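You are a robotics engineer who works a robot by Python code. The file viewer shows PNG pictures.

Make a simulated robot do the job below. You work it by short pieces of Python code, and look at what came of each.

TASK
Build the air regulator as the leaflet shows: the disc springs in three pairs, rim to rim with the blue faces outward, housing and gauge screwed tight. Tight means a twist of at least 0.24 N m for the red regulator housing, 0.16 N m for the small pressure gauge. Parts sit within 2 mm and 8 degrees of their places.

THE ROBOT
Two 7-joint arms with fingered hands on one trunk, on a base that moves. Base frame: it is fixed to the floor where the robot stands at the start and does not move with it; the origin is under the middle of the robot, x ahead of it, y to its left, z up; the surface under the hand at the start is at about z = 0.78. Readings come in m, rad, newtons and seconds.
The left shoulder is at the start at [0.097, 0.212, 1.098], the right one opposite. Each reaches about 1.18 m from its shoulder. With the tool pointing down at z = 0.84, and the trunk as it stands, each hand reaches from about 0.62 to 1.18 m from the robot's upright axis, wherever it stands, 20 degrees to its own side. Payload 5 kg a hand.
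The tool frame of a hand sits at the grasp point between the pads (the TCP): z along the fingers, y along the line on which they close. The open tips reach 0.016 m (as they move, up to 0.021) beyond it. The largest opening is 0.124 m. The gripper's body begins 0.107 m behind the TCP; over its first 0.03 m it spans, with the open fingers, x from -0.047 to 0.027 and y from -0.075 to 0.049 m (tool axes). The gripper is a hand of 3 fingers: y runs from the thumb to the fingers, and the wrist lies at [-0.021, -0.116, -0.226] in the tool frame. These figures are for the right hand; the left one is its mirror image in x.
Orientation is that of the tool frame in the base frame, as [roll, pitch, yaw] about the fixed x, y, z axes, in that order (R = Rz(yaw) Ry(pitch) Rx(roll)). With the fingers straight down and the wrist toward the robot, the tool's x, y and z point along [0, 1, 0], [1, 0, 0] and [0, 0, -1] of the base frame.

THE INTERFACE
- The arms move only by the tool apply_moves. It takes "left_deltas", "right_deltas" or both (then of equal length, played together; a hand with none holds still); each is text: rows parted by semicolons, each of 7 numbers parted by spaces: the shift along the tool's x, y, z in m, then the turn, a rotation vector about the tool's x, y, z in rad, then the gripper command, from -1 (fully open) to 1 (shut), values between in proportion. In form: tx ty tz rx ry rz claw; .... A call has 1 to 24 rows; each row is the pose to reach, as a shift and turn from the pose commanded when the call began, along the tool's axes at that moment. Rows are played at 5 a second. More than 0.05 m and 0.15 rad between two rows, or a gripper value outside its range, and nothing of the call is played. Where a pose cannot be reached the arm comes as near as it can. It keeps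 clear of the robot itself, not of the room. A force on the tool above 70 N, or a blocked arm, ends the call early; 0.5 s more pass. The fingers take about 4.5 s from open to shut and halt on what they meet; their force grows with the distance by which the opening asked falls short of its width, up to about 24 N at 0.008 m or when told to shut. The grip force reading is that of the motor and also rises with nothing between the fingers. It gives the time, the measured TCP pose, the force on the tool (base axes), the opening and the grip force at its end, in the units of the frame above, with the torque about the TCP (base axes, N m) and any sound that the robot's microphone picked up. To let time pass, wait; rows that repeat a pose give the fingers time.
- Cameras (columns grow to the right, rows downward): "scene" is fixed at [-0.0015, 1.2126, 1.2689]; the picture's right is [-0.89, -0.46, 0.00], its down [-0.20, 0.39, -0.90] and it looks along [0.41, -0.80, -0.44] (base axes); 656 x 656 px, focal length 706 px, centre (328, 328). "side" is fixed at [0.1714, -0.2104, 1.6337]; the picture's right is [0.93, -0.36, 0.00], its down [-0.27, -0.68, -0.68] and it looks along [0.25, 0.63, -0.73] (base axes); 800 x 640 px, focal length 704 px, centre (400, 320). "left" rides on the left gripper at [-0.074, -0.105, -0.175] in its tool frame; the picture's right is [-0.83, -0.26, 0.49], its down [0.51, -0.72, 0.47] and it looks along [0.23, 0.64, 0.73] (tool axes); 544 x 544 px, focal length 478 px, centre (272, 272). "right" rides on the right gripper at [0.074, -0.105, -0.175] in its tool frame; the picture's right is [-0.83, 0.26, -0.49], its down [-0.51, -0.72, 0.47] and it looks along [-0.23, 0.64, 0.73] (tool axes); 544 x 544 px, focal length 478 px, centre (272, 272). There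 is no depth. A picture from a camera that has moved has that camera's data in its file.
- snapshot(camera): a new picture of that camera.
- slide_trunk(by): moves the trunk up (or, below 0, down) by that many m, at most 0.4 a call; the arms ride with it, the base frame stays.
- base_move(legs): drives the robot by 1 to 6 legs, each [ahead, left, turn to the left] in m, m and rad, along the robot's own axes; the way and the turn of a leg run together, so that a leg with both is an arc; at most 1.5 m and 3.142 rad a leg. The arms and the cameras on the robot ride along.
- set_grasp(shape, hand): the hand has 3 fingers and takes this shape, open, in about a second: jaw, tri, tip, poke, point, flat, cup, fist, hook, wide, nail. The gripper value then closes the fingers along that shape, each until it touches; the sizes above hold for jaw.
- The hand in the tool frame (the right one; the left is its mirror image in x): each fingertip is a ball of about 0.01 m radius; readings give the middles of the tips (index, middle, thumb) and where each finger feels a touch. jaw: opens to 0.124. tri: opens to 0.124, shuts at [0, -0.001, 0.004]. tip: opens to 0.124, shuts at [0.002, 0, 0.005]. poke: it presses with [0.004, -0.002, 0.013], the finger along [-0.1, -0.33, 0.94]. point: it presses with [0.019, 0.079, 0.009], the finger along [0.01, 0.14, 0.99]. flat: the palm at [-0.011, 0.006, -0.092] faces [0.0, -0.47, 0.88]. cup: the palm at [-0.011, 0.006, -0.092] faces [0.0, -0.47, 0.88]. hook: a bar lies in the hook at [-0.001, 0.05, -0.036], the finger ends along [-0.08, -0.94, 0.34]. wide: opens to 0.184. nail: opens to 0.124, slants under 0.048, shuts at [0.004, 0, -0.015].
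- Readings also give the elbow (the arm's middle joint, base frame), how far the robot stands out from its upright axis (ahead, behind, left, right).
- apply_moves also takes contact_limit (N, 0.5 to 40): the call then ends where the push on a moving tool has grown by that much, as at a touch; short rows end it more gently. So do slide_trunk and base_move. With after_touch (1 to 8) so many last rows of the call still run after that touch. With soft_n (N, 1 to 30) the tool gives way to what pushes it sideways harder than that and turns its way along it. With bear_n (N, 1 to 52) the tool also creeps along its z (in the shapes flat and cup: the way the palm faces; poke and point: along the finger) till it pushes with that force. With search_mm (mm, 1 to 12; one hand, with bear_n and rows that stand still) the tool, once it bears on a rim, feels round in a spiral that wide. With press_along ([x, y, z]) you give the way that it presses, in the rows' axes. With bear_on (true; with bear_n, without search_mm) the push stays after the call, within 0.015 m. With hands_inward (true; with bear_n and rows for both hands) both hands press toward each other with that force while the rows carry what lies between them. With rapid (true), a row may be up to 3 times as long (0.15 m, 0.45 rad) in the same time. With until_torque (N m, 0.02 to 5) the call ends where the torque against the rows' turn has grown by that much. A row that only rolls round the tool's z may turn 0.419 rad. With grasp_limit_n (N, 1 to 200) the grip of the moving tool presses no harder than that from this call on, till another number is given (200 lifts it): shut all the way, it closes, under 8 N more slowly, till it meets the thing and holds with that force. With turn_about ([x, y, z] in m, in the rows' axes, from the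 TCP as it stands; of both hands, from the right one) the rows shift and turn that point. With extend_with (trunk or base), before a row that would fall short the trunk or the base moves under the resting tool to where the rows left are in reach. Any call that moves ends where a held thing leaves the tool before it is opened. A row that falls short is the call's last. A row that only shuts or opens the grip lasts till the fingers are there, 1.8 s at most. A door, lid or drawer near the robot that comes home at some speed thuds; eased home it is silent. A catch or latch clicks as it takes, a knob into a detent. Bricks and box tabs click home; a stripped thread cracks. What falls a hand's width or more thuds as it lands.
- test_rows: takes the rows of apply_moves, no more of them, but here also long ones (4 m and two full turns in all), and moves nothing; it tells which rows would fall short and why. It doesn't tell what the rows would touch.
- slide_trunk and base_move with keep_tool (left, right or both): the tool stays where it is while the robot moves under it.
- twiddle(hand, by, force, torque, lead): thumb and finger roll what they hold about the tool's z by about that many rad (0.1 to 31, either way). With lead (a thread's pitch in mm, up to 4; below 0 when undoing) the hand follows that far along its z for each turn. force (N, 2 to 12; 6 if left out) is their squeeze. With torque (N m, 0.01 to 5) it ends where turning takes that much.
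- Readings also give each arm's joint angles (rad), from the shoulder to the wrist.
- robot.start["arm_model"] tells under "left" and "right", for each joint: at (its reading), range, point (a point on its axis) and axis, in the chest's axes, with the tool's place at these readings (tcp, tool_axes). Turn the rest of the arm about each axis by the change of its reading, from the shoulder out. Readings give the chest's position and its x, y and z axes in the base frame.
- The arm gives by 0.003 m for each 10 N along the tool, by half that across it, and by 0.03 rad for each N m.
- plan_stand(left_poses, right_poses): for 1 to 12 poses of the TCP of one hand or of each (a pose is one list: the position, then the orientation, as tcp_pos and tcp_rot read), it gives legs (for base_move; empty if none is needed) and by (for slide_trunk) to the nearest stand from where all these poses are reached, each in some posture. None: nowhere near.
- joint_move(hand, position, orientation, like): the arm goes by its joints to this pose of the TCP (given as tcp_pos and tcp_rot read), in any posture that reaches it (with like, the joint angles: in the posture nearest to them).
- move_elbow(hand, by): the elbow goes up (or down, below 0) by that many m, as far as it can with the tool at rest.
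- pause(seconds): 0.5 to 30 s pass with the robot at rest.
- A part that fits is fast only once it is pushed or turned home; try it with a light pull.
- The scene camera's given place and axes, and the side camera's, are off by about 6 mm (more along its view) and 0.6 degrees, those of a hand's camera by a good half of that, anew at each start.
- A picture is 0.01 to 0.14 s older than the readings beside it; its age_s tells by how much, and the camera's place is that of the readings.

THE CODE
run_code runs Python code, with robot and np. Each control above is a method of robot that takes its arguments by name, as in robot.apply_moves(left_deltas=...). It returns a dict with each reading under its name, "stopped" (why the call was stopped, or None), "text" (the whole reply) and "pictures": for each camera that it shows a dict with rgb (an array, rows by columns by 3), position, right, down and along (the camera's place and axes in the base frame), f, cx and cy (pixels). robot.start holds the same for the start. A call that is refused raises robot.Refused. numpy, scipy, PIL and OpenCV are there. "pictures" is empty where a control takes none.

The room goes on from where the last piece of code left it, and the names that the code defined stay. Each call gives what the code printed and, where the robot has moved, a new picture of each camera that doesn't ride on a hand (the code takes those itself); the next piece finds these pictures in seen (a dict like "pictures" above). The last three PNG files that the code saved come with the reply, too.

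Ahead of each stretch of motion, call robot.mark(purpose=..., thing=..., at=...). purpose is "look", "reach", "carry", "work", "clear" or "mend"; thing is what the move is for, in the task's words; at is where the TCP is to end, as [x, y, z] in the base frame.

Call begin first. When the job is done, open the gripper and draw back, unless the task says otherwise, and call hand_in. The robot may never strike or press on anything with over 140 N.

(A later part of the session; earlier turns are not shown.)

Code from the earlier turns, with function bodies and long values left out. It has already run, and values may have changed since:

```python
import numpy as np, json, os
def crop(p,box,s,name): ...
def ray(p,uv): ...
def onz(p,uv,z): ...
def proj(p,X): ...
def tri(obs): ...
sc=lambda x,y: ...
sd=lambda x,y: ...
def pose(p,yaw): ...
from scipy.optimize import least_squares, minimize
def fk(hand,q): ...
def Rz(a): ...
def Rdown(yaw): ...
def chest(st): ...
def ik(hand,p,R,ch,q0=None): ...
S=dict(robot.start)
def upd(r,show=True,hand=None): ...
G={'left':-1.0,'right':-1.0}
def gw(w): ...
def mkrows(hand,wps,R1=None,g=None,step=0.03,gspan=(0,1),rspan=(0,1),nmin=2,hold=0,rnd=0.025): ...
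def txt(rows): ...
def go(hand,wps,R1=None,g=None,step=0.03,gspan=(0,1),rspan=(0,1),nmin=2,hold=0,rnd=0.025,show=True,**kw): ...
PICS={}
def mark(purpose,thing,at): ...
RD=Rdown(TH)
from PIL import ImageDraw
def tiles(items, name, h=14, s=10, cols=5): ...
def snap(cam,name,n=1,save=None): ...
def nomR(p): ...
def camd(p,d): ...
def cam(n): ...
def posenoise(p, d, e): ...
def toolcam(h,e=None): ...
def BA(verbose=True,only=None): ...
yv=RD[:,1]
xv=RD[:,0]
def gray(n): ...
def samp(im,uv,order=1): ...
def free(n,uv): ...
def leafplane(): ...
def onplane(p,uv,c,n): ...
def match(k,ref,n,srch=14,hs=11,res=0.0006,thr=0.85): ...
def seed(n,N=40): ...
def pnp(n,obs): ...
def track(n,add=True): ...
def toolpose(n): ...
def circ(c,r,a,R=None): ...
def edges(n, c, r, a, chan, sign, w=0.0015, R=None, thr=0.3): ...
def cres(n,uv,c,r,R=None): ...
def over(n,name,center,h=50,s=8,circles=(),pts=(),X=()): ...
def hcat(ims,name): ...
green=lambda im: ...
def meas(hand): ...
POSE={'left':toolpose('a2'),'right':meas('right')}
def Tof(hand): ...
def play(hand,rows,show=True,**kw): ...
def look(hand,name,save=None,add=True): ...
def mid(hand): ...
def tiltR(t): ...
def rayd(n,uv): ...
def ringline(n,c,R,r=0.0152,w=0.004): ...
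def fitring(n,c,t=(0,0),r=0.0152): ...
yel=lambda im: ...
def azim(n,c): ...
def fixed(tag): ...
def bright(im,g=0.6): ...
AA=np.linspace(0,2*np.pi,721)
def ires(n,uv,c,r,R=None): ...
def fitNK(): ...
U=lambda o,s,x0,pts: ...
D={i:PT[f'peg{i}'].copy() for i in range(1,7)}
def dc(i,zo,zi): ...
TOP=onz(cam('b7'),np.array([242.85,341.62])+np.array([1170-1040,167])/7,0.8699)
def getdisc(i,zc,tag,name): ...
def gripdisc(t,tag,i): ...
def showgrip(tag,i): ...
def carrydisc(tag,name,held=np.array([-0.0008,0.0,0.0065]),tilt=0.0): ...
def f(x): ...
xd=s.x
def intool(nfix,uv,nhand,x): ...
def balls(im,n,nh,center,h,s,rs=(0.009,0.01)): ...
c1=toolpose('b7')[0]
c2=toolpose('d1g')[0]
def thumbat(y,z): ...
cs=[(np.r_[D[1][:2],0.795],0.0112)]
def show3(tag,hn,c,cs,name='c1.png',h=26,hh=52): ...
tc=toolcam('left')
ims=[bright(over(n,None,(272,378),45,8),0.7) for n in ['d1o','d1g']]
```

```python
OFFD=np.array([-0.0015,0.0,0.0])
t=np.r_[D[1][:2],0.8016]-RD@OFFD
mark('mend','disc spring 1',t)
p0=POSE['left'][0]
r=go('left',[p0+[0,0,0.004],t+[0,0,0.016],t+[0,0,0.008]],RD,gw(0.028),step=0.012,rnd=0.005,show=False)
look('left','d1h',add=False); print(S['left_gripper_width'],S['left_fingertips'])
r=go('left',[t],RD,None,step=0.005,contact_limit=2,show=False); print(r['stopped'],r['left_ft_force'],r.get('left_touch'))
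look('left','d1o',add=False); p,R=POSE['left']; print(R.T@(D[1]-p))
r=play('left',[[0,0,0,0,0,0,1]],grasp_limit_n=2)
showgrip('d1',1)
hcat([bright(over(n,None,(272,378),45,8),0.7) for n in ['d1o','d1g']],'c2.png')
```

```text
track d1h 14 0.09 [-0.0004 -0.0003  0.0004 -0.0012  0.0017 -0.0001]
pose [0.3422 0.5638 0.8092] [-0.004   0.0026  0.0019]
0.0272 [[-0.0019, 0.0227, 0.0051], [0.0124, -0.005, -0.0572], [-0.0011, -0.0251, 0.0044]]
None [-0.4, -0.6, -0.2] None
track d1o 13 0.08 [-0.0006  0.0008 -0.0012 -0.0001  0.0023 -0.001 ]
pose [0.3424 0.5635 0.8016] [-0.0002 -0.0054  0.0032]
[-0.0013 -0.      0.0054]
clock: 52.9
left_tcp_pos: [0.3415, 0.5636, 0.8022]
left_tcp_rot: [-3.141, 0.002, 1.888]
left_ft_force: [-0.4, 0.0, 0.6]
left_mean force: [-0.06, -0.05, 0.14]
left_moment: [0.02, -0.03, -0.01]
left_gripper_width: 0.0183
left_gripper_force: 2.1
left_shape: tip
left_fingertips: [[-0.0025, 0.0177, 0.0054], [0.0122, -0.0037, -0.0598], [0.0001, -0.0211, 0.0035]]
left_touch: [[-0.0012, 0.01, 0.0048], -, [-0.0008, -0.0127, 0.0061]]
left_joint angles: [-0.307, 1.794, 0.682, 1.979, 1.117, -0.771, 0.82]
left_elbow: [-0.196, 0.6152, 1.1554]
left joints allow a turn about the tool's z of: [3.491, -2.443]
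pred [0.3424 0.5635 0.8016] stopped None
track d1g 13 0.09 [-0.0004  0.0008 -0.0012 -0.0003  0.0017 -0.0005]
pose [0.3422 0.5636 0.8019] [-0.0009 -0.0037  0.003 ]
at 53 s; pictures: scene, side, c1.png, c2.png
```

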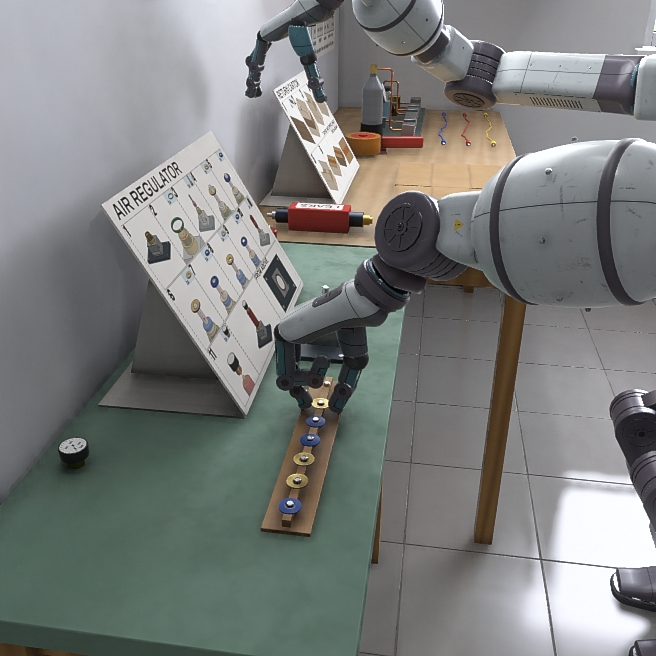

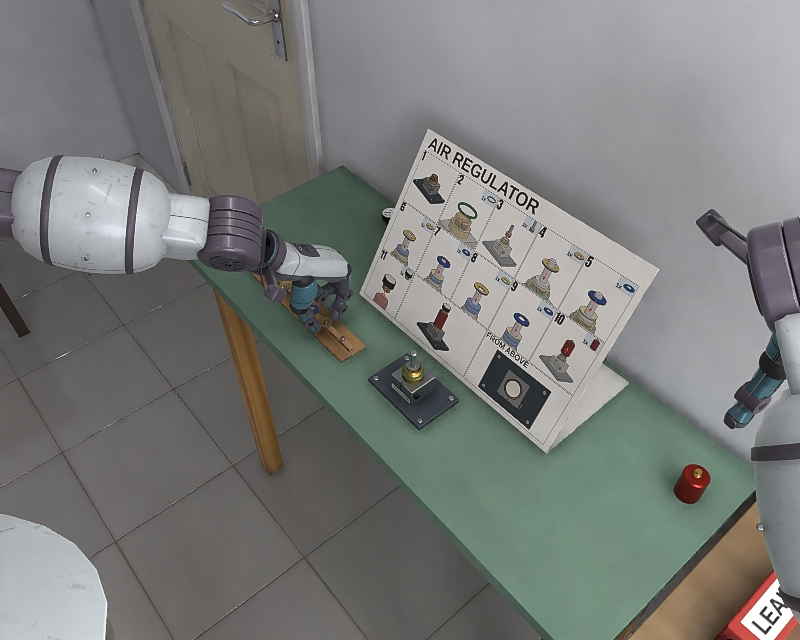

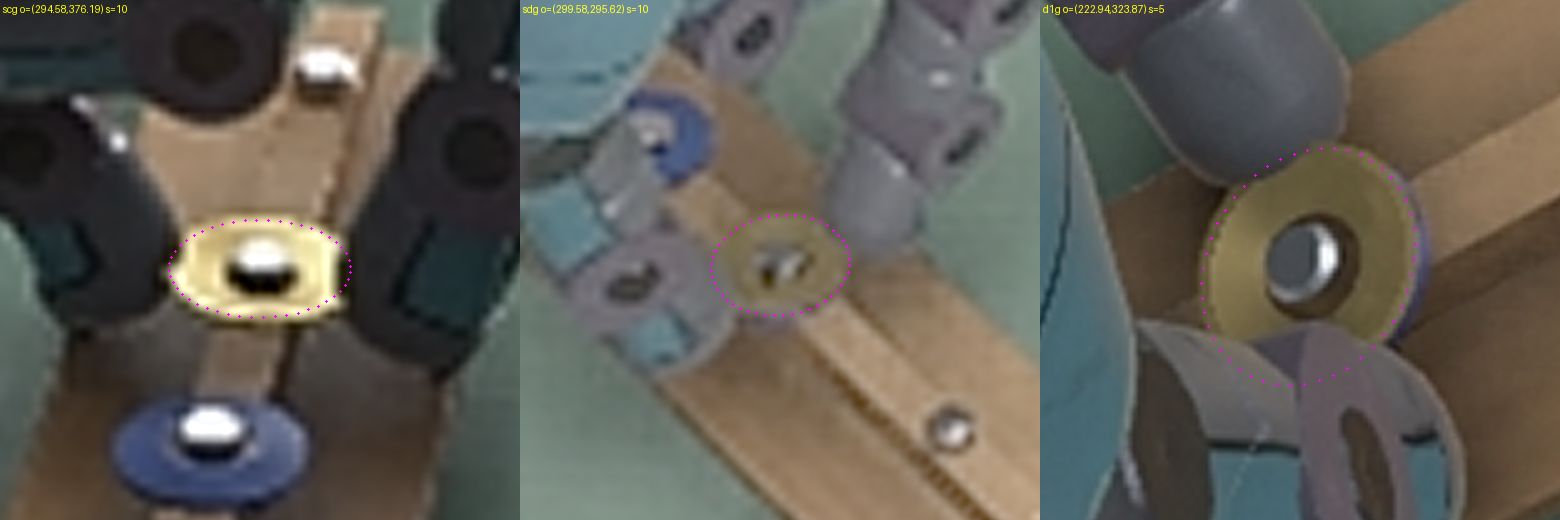

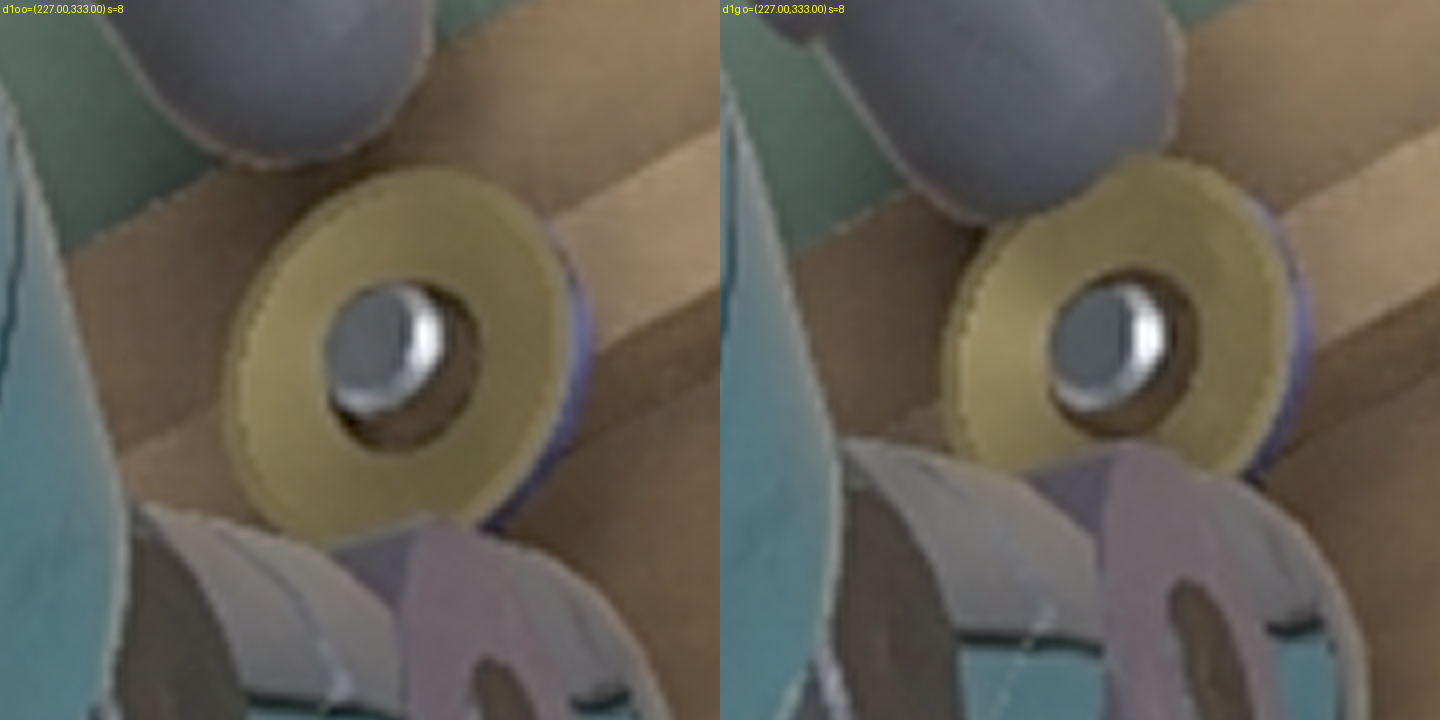

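```python
mark('carry','disc spring 1',TOP+[0,0,-0.01])
r=play('left',[[0,0,-0.0007*k,0,0,0,1] for k in (1,2,3)])
look('left','d1l',add=False); fixed('l')
hcat([bright(over(n,None,(272,378),37,7),0.7) for n in ['d1g','d1l']]+[bright(over('scl',None,D[1],20,13),0.7)],'c2.png')
```

```text
clock: 54.2
left_tcp_pos: [0.3426, 0.5628, 0.8043]
left_tcp_rot: [-3.141, 0.002, 1.888]
left_ft_force: [-1.1, -0.6, -0.5]
left_moment: [-0.02, -0.02, 0.0]
left_gripper_width: 0.0131
left_gripper_force: 0.0
left_shape: tip
left_fingertips: [[-0.0017, 0.0151, 0.0049], [0.0126, -0.0048, -0.0585], [0.0002, -0.0171, 0.0039]]
left_joint angles: [-0.304, 1.792, 0.682, 1.981, 1.121, -0.775, 0.819]
left_elbow: [-0.196, 0.6152, 1.1554]
left joints allow a turn about the tool's z of: [3.491, -2.443]
stopped in row 3 (left hand): the held thing left the tool; the commanded pose is now the measured one
pred [0.3422 0.5636 0.804 ] stopped stopped in row 3 (left hand): the held thing left the tool; the commanded pose is now the measured one
track d1l 13 0.1 [-0.0002 -0.0007 -0.0012 -0.0001  0.0018 -0.0009]
pose [0.3422 0.5635 0.8035] [-0.0009 -0.0035  0.0026]
at 55 s; pictures: scene, side, c2.png
```

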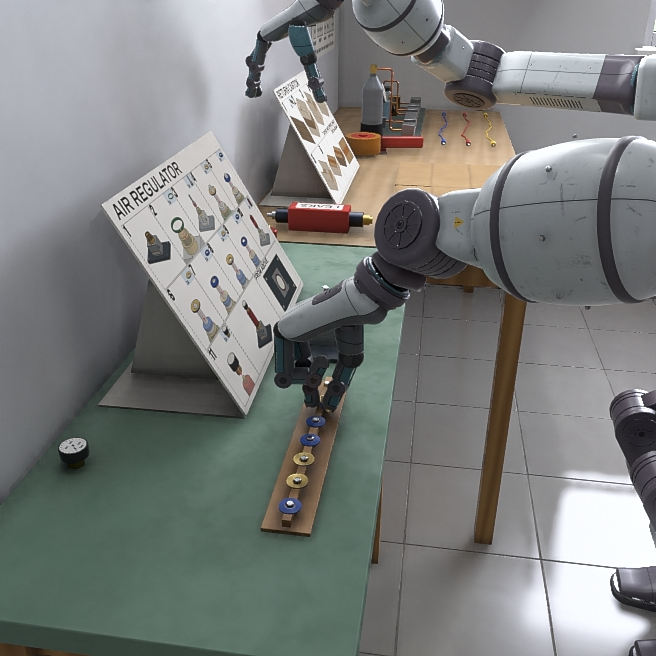

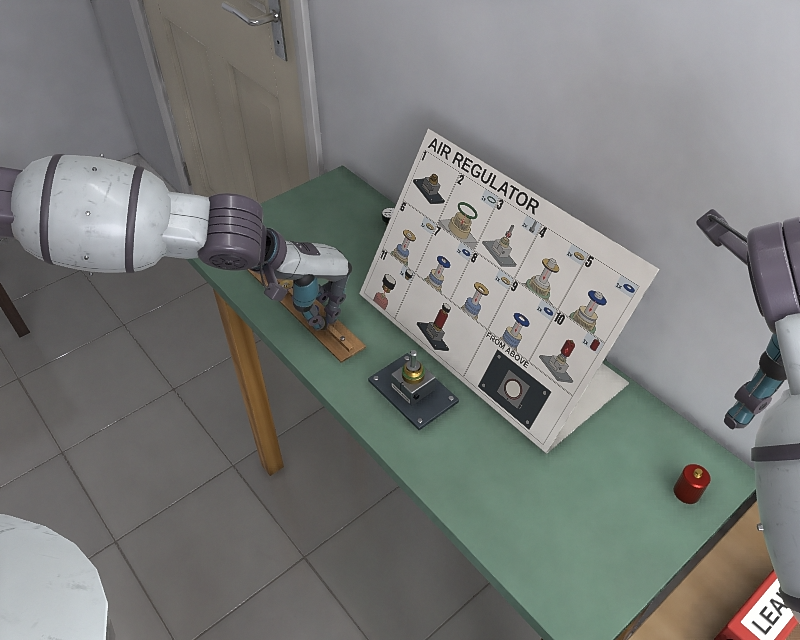

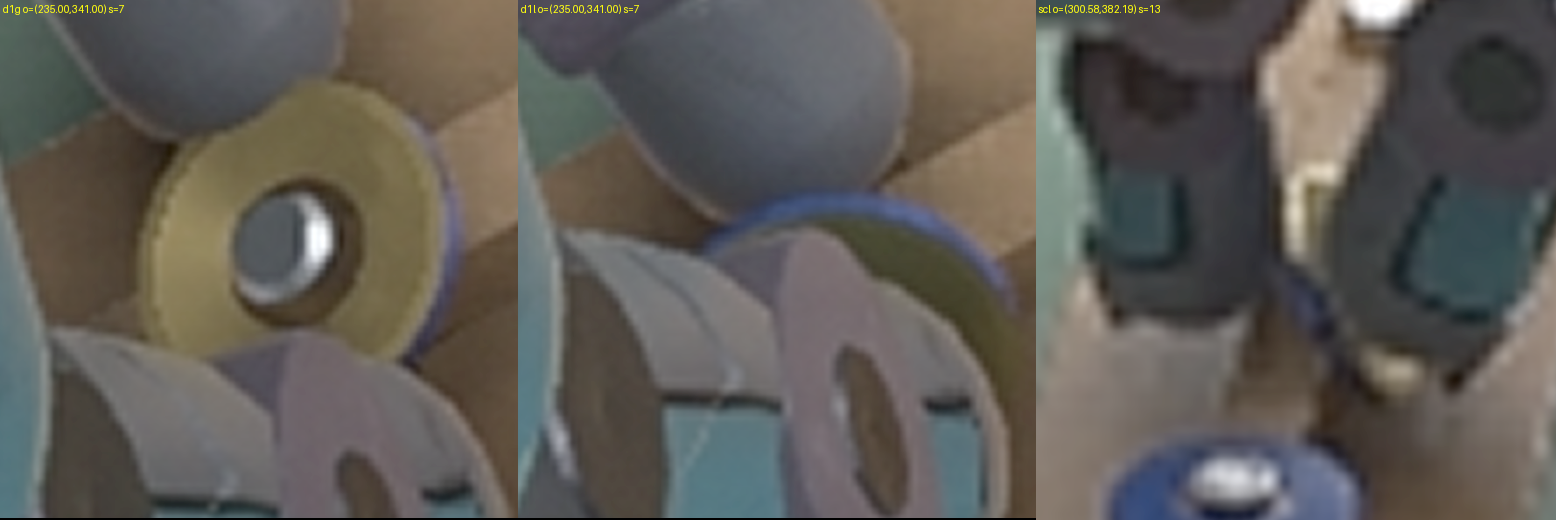

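```python
snap('left','d1m'); track('d1m',False); fixed('l')
hcat([bright(over('scl',None,D[1],20,13),0.6),bright(over('sdl',None,D[1],20,13),0.6),bright(over('d1m',None,D[1],52,5),0.7)],'c1.png')
oe=U(np.array([235,341.]),7,518,[(720,250),(760,225),(820,213),(880,220),(940,248),(985,285),(1015,325)])
def f(x):
    R=tiltR(x[3:5]); return np.r_[ires('d1l',oe,x[:3],0.0115,R),ires('scl',U(np.array([300.58,382.19]),13,1036,[(1290,180),(1320,168),(1288,230),(1375,385),(1400,388),(1335,320)]),x[:3],0.0115,R)]
s=least_squares(f,np.r_[xd[:3],xd[3:5]*1.5],x_scale=[.001]*3+[.05]*2); x=s.x; R=tiltR(x[3:5]); print(s.fun)
print('centre rel peg top (tool axes)',RD.T@(x[:3]-D[1]),'normal',RD.T@R[:,2],np.degrees(np.arccos(R[2,2])))
Q=circ(x[:3],0.0115,AA,R); print(RD.T@(Q[Q[:,2].argmax()]-D[1]),Q[:,2].max(),RD.T@(Q[Q[:,2].argmin()]-D[1]),Q[:,2].min())
cs=[(x[:3],0.0115,R)]
hcat([bright(over('scl',None,D[1],20,13,cs),0.6),bright(over('sdl',None,D[1],20,13,cs),0.6),bright(over('d1m',None,D[1],52,5,cs),0.7)],'c2.png')
```

```text
track d1m 13 0.11 [-0.0001  0.0002 -0.0001 -0.0015  0.0014 -0.0009]
[ 0.0705  0.2128  0.2486  0.0971  0.1881  0.0352 -0.281  -1.4784 -0.2458 -0.7367 -0.4339  0.0621  0.8913]
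centre rel peg top (tool axes) [-0.0003 -0.0083  0.0011] normal [ 0.2166 -0.7603 -0.6124] 52.23529485269604
[-0.0023 -0.0015 -0.008 ] 0.8042431499545196 [ 0.0016 -0.015   0.0101] 0.7860609126853132
at 55 s; pictures: c1.png, c2.png
```

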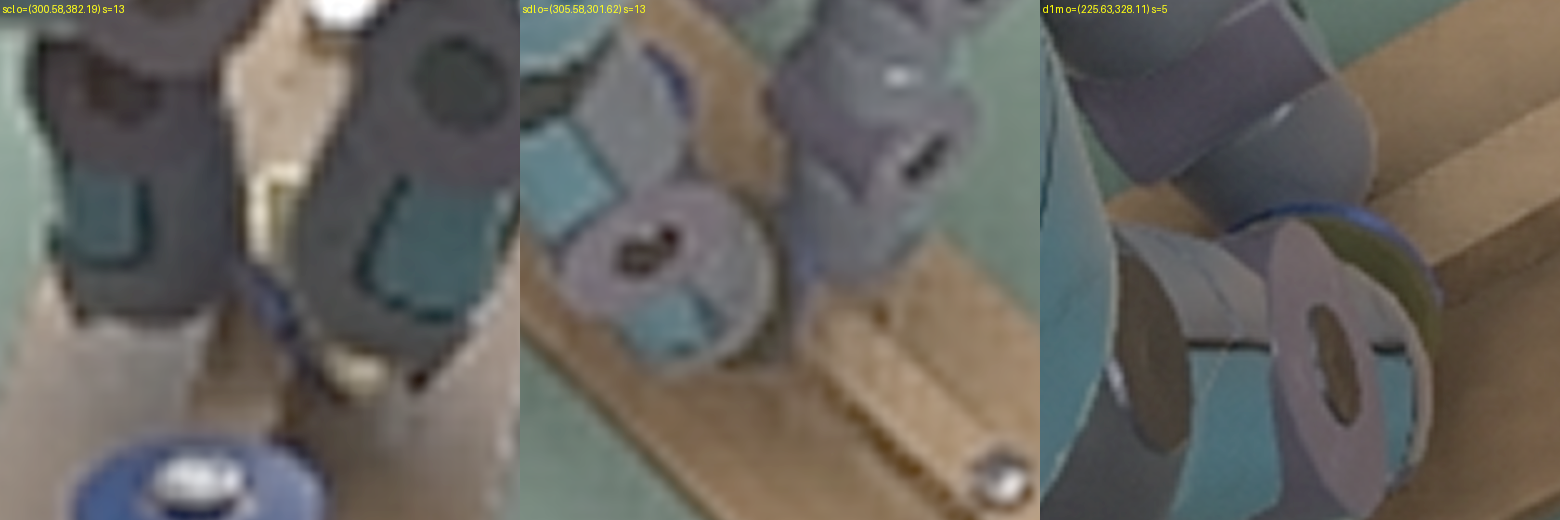

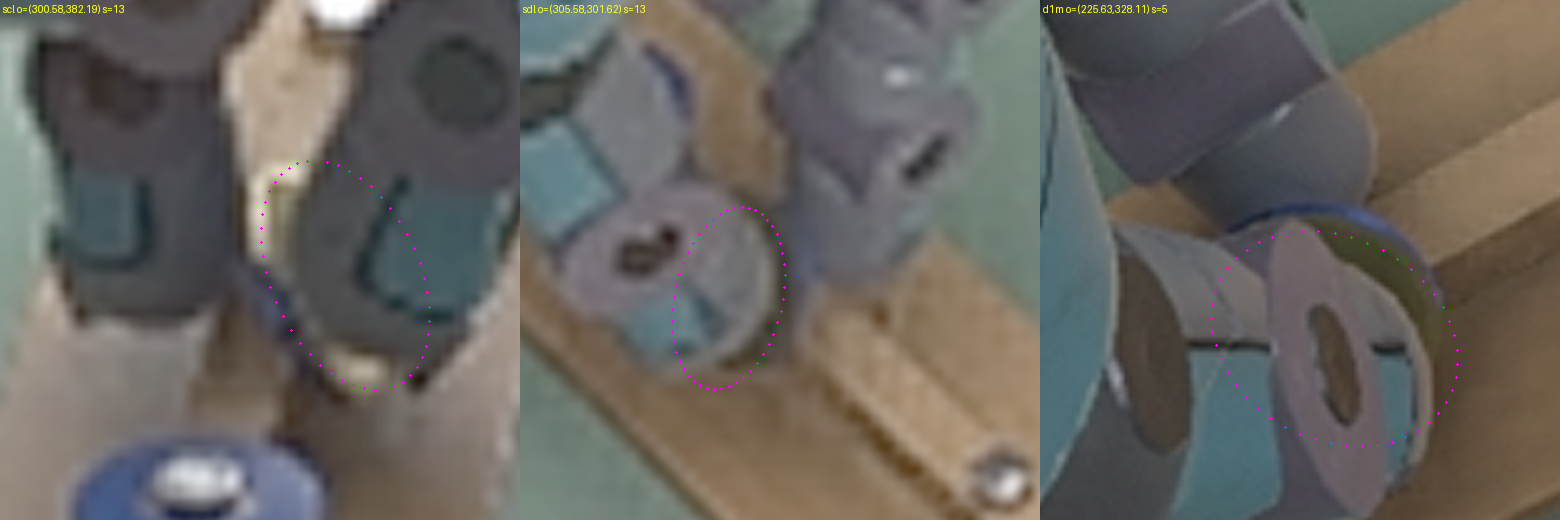

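```python
POSE['left']=toolpose('d1m')
mark('mend','disc spring 1',thumbat(-0.002,0.8128))
rows=[[0,0.0075*k/6,0,0,0,0,gw(0.004+0.021*k/6)] for k in range(1,7)]
r=play('left',rows)
look('left','m1',add=False); fixed('m')
hcat([bright(over('scm',None,D[1],20,13),0.6),bright(over('sdm',None,D[1],20,13),0.6),bright(over('m1',None,D[1],52,5),0.7)],'c1.png')
```

```text
clock: 56.7
left_tcp_pos: [0.3503, 0.5669, 0.8048]
left_tcp_rot: [-3.141, 0.002, 1.888]
left_ft_force: [0.0, -0.3, 0.2]
left_moment: [0.04, -0.02, -0.06]
left_gripper_width: 0.0268
left_gripper_force: 0.1
left_shape: tip
left_fingertips: [[-0.0022, 0.0225, 0.0051], [0.0122, -0.0044, -0.0568], [-0.0001, -0.0268, 0.0042]]
left_joint angles: [-0.311, 1.813, 0.682, 1.962, 1.129, -0.763, 0.82]
left_elbow: [-0.1868, 0.6166, 1.1605]
left joints allow a turn about the tool's z of: [3.491, -2.443]
pred [0.3504 0.5658 0.8047] stopped None
track m1 14 0.11 [-0.0012  0.0003 -0.0002 -0.0016 -0.001  -0.0001]
pose [0.3496 0.5656 0.8035] [ 0.0002 -0.0037  0.0029]
at 57 s; pictures: scene, side, c1.png
```

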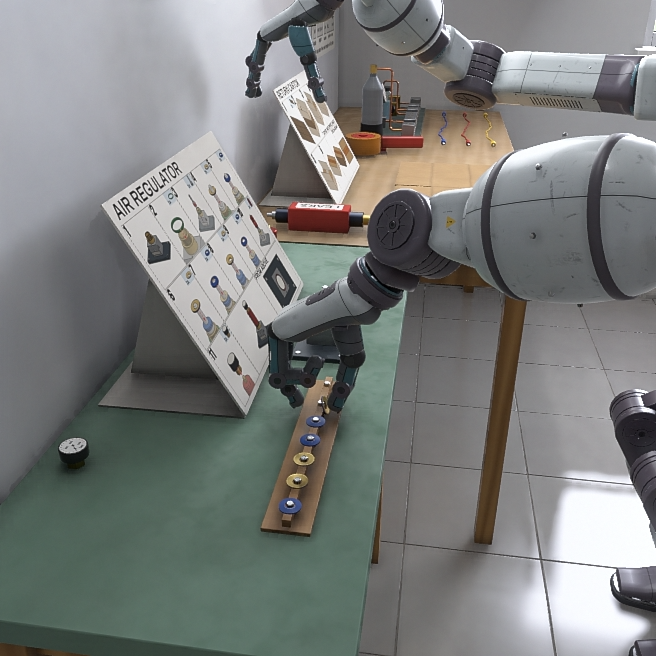

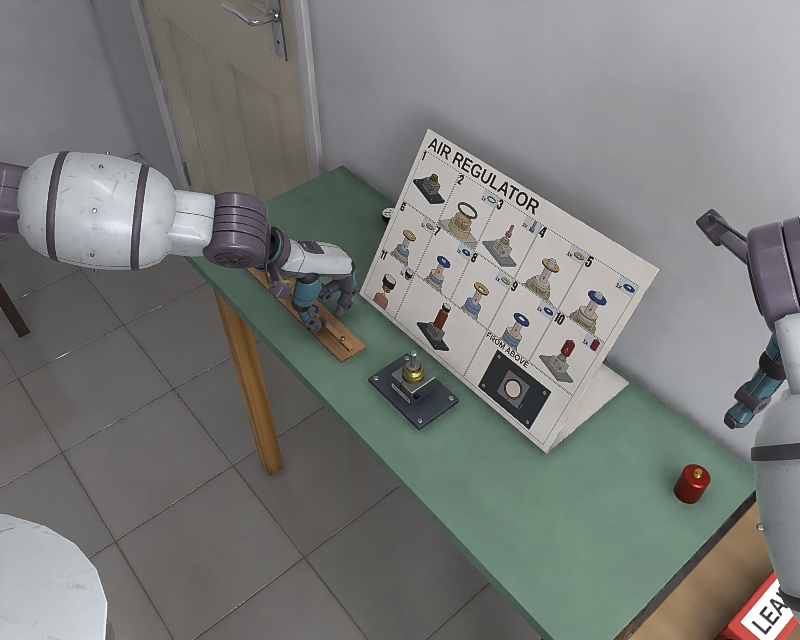

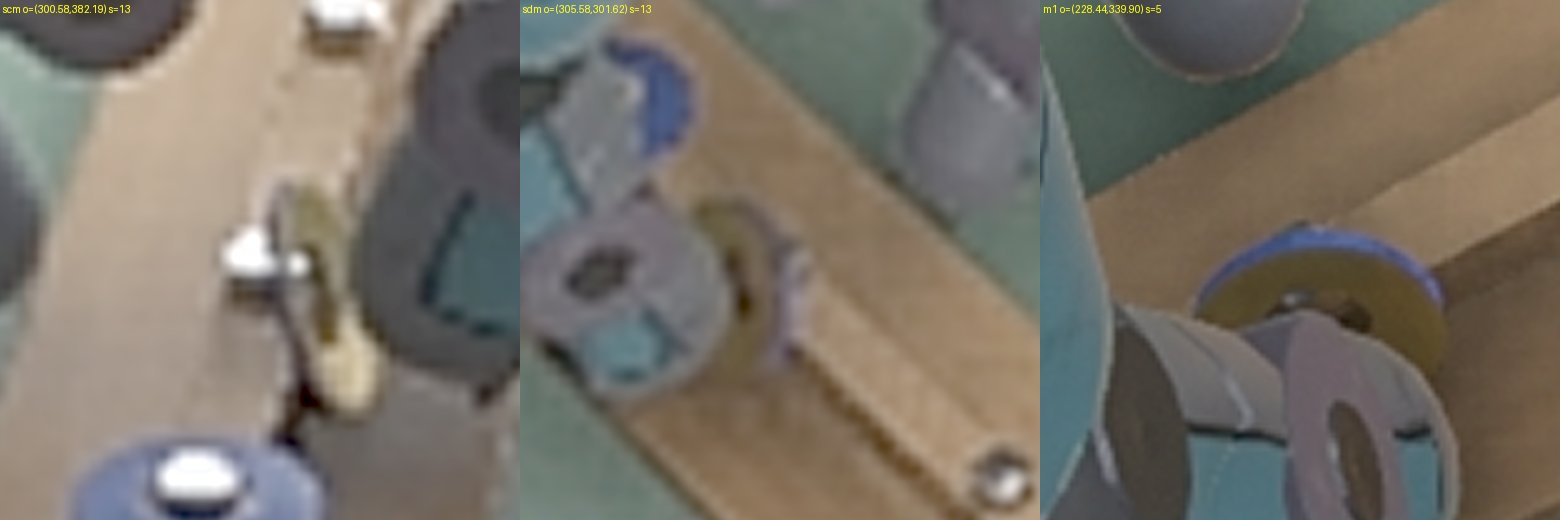

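```python
def thumbat(y,z): return np.r_[D[1][:2],z]+yv*(y+0.0258)+xv*0.0003
r=go('left',[thumbat(-0.015,0.8128),thumbat(-0.002,0.813)],RD,None,step=0.003,rnd=0.003,contact_limit=2)
look('left','m2',add=False); fixed('m')
cs=[(np.r_[D[1][:2],0.795],0.0112)]
show3('m','m2',D[1],cs,h=20)
```

```text
clock: 59.2
left_tcp_pos: [0.3654, 0.5704, 0.8134]
left_tcp_rot: [-3.141, 0.002, 1.888]
left_ft_force: [-1.1, -0.5, -0.1]
left_moment: [0.02, 0.04, 0.0]
left_gripper_width: 0.0254
left_gripper_force: 0.1
left_shape: tip
left_fingertips: [[-0.0022, 0.0225, 0.0051], [0.0122, -0.0044, -0.0568], [-0.0002, -0.0238, 0.0037]]
left_touch: [-, -, [-0.0006, -0.0278, 0.0159]]
left_joint angles: [-0.311, 1.85, 0.688, 1.927, 1.168, -0.754, 0.806]
left_elbow: [-0.1694, 0.6128, 1.1702]
left joints allow a turn about the tool's z of: [3.491, -2.443]
pred [0.3653 0.57   0.813 ] stopped None
track m2 14 0.07 [-0.0006 -0.0001 -0.0005 -0.0001  0.0018 -0.0029]
pose [0.3643 0.5703 0.8132] [ 0.0007 -0.003   0.0029]
at 59 s; pictures: scene, side, c1.png
```

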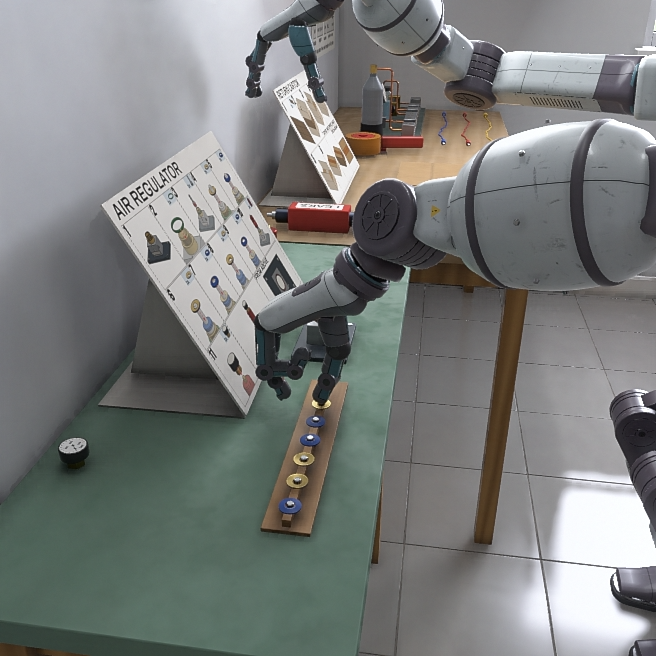

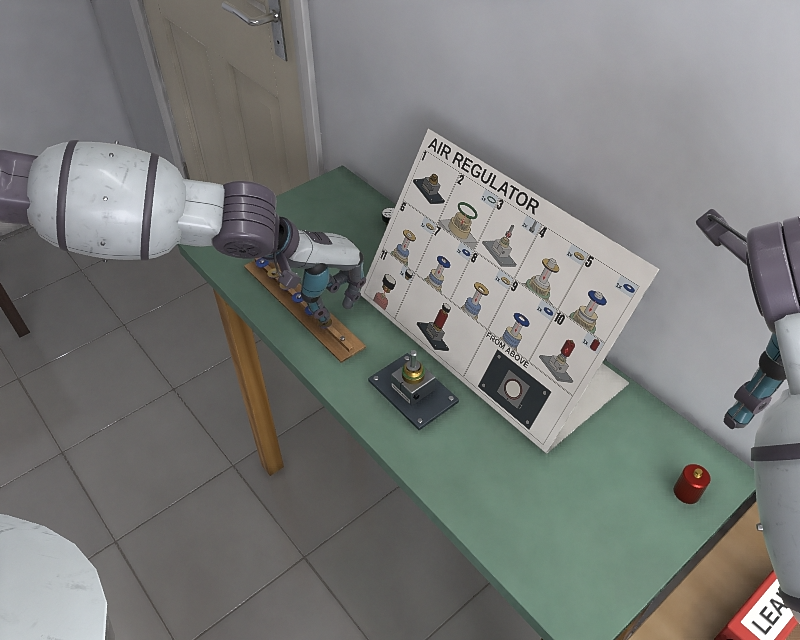

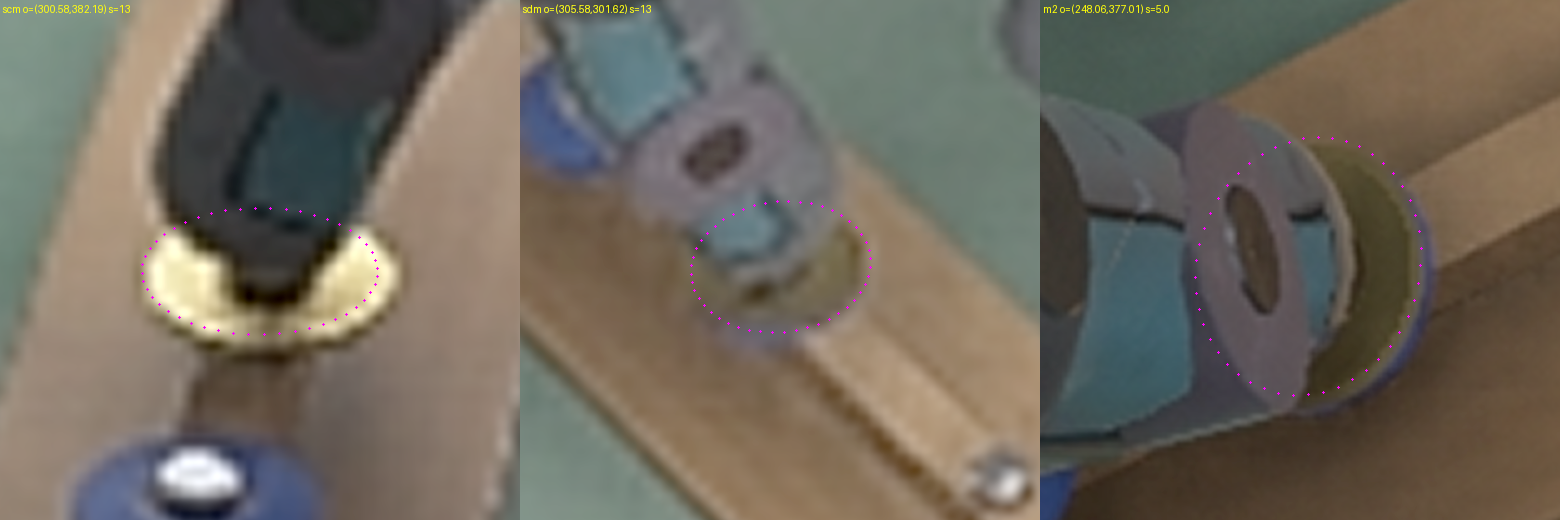

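```python
t=np.r_[D[1][:2],0.822]+xv*0.002
mark('mend','disc spring 1',np.r_[t[:2],0.79])
r=go('left',[POSE['left'][0]+[0,0,0.008],t],RD,None,step=0.012,rnd=0.005,show=False)
r=upd(robot.set_grasp(shape='nail',hand='left'),True,'left'); G['left']=-1.0
r=go('left',[t-[0,0,0.008]],RD,gw(0.033),nmin=16)
look('left','n1',add=False,save='c2.png'); fixed('n')
c1=POSE['left'][0]
hcat([balls(bright(over('scn',None,c1,52,7,X=[c1]),0.55),'scn','n1',c1,52,7),balls(bright(over('sdn',None,c1,40,9,X=[c1]),0.6),'sdn','n1',c1,40,9)],'c1.png')
```

```text
clock: 61.5
left_tcp_pos: [0.3438, 0.5635, 0.822]
left_tcp_rot: [-3.139, -0.006, 1.897]
left_ft_force: [1.1, -0.8, -0.1]
left_moment: [0.02, 0.0, 0.0]
left_gripper_width: 0.1148
left_gripper_force: 0.1
left_shape: nail
left_fingertips: [[-0.0005, 0.0697, 0.0047], [0.0122, -0.0044, -0.0568], [-0.0013, -0.0717, 0.0022]]
left_joint angles: [-0.265, 1.796, 0.679, 1.986, 1.143, -0.812, 0.808]
left_elbow: [-0.1982, 0.6163, 1.1589]
clock: 73.7
left_tcp_pos: [0.3447, 0.5654, 0.8163]
left_tcp_rot: [-3.139, -0.006, 1.897]
left_ft_force: [0.2, 0.4, 0.6]
left_moment: [0.01, 0.02, 0.01]
left_gripper_width: 0.0337
left_gripper_force: 0.2
left_shape: nail
left_fingertips: [[-0.0044, 0.0264, -0.0152], [0.0127, -0.0045, -0.0565], [-0.0031, -0.0278, -0.0157]]
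left_joint angles: [-0.276, 1.798, 0.674, 1.984, 1.131, -0.799, 0.82]
left_elbow: [-0.1961, 0.6158, 1.1594]
left joints allow a turn about the tool's z of: [3.491, -2.443]
pred [0.3422 0.5642 0.814 ] stopped None
track n1 14 0.07 [-0.0004 -0.0015  0.0006 -0.0004  0.0016 -0.0007]
pose [0.3432 0.5642 0.8147] [ 0.0004  0.0054 -0.0066]
at 74 s; pictures: scene, side, c2.png, c1.png
```

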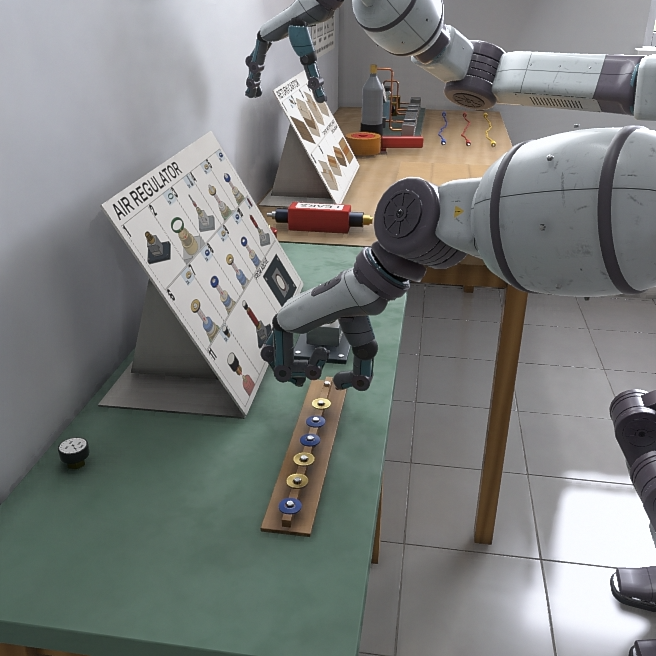

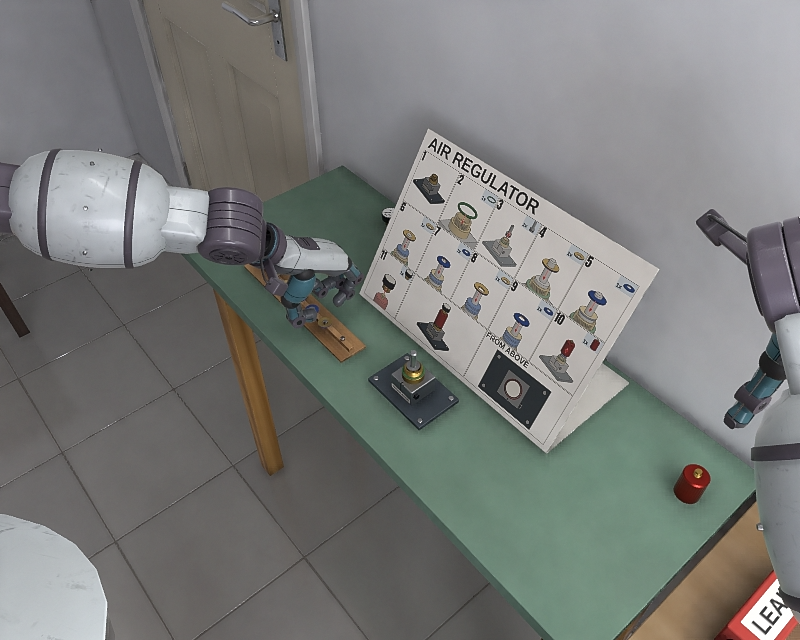

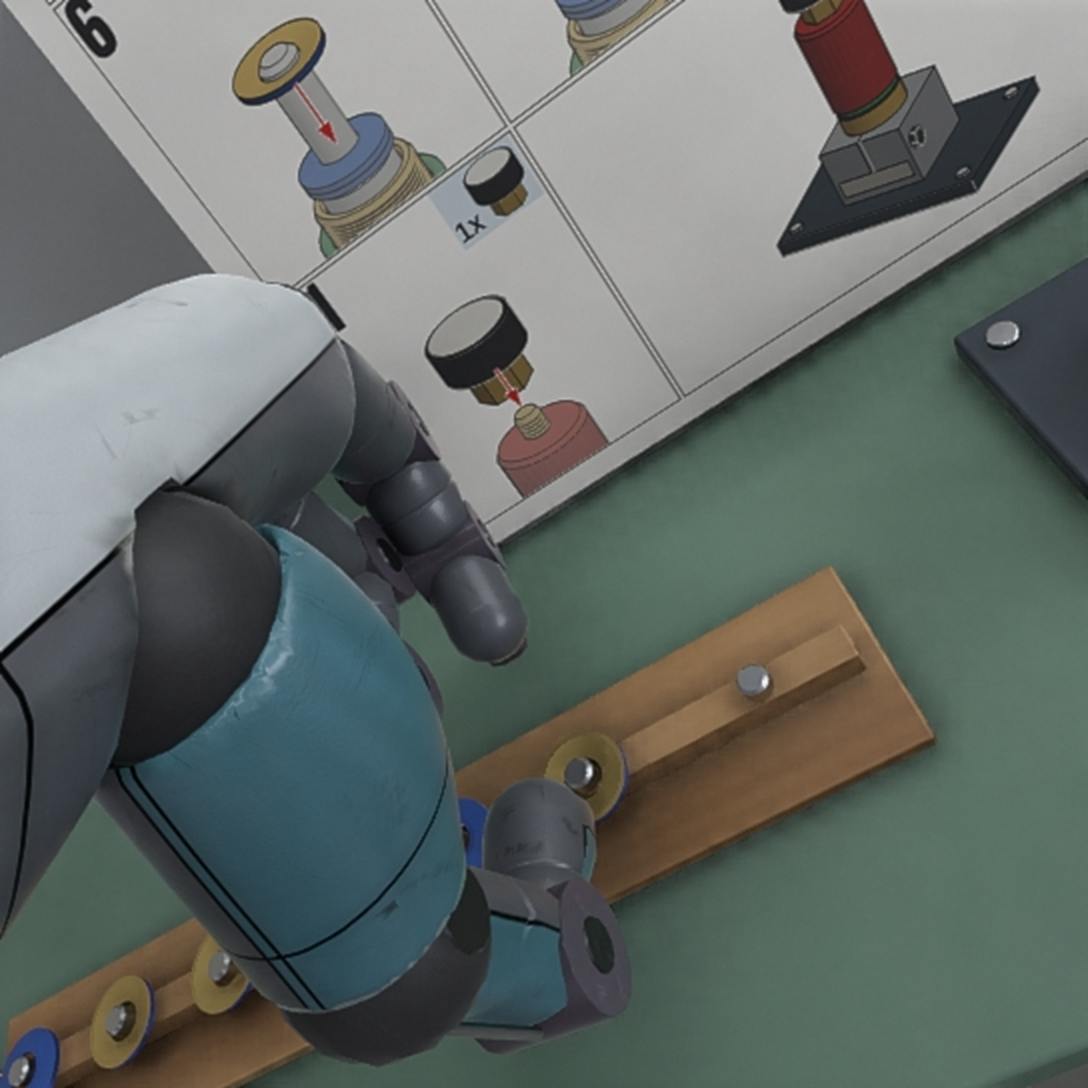

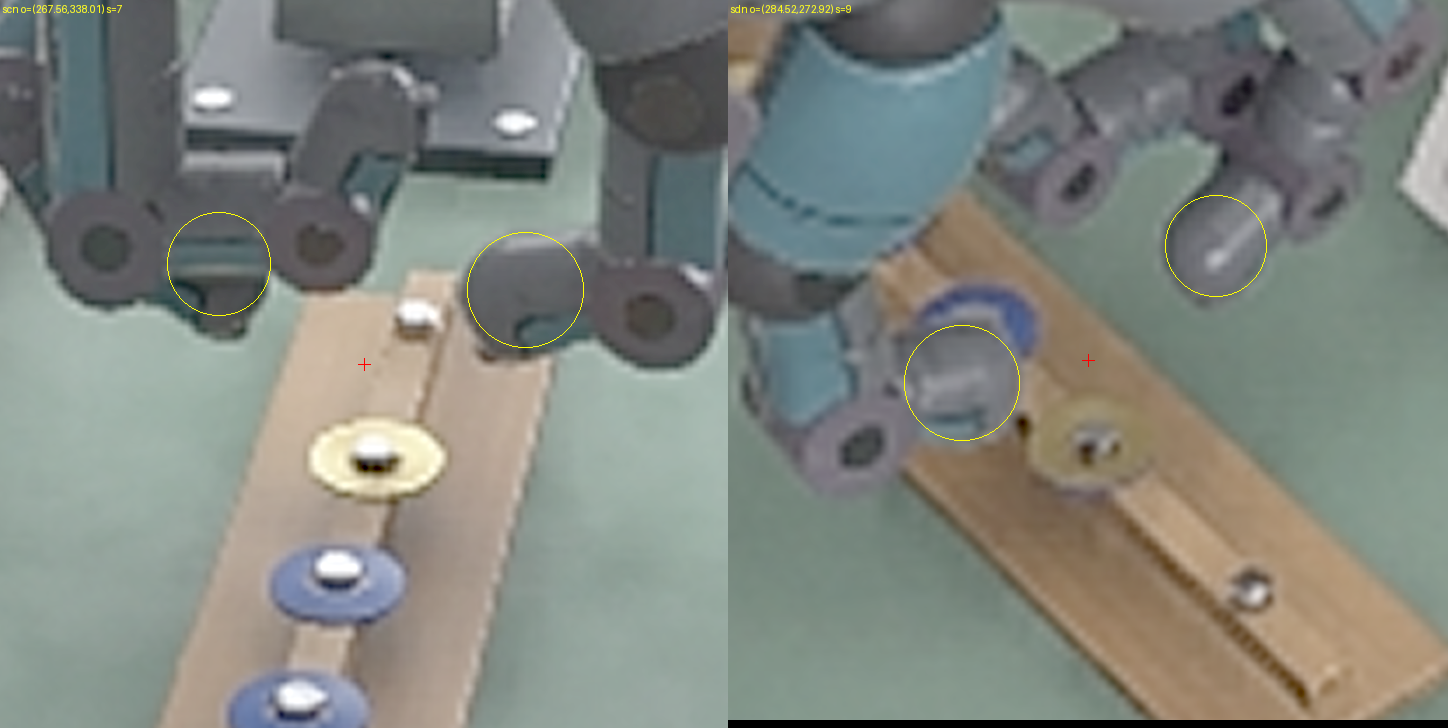

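```python
OFFN=np.array([-0.004,-0.0005,0.0])
t=np.r_[D[1][:2],0.7875]-RD@OFFN
mark('reach','disc spring 1',t)
r=go('left',[t+[0,0,0.012],t],RD,None,step=0.008,contact_limit=2,rnd=0.005)
look('left','n2',add=False); fixed('n')
c1=np.r_[D[1][:2],0.795]; p,R=POSE['left']
X=[p+R@[x,y,-0.0055] for x in(-0.010,-0.004,0.002) for y in (-0.0215,0.0205)]
hcat([bright(over('scn',None,c1,30,12,X=X),0.5),bright(over('sdn',None,c1,24,15,X=X),0.6)],'c1.png')
bright(over('n2',None,c1,70,7,X=X),0.7).save('c2.png')
```

```text
clock: 75.3
left_tcp_pos: [0.3421, 0.5659, 0.7866]
left_tcp_rot: [-3.14, 0.001, 1.888]
left_ft_force: [-0.1, -0.5, -0.3]
left_moment: [0.02, -0.02, -0.01]
left_gripper_width: 0.0337
left_gripper_force: 0.0
left_shape: nail
left_fingertips: [[-0.0044, 0.0262, -0.015], [0.0127, -0.0045, -0.0565], [-0.003, -0.0266, -0.0157]]
left_joint angles: [-0.316, 1.806, 0.653, 1.969, 1.094, -0.738, 0.841]
left_elbow: [-0.1904, 0.6162, 1.1534]
left joints allow a turn about the tool's z of: [3.491, -2.443]
pred [0.342  0.5662 0.7875] stopped None
track n2 7 0.15 [-0.0015  0.0001 -0.001   0.0009  0.0017 -0.0002]
pose [0.3418 0.5659 0.7859] [ 0.0014 -0.0057  0.0042]
at 75 s; pictures: scene, side, c1.png, c2.png
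```

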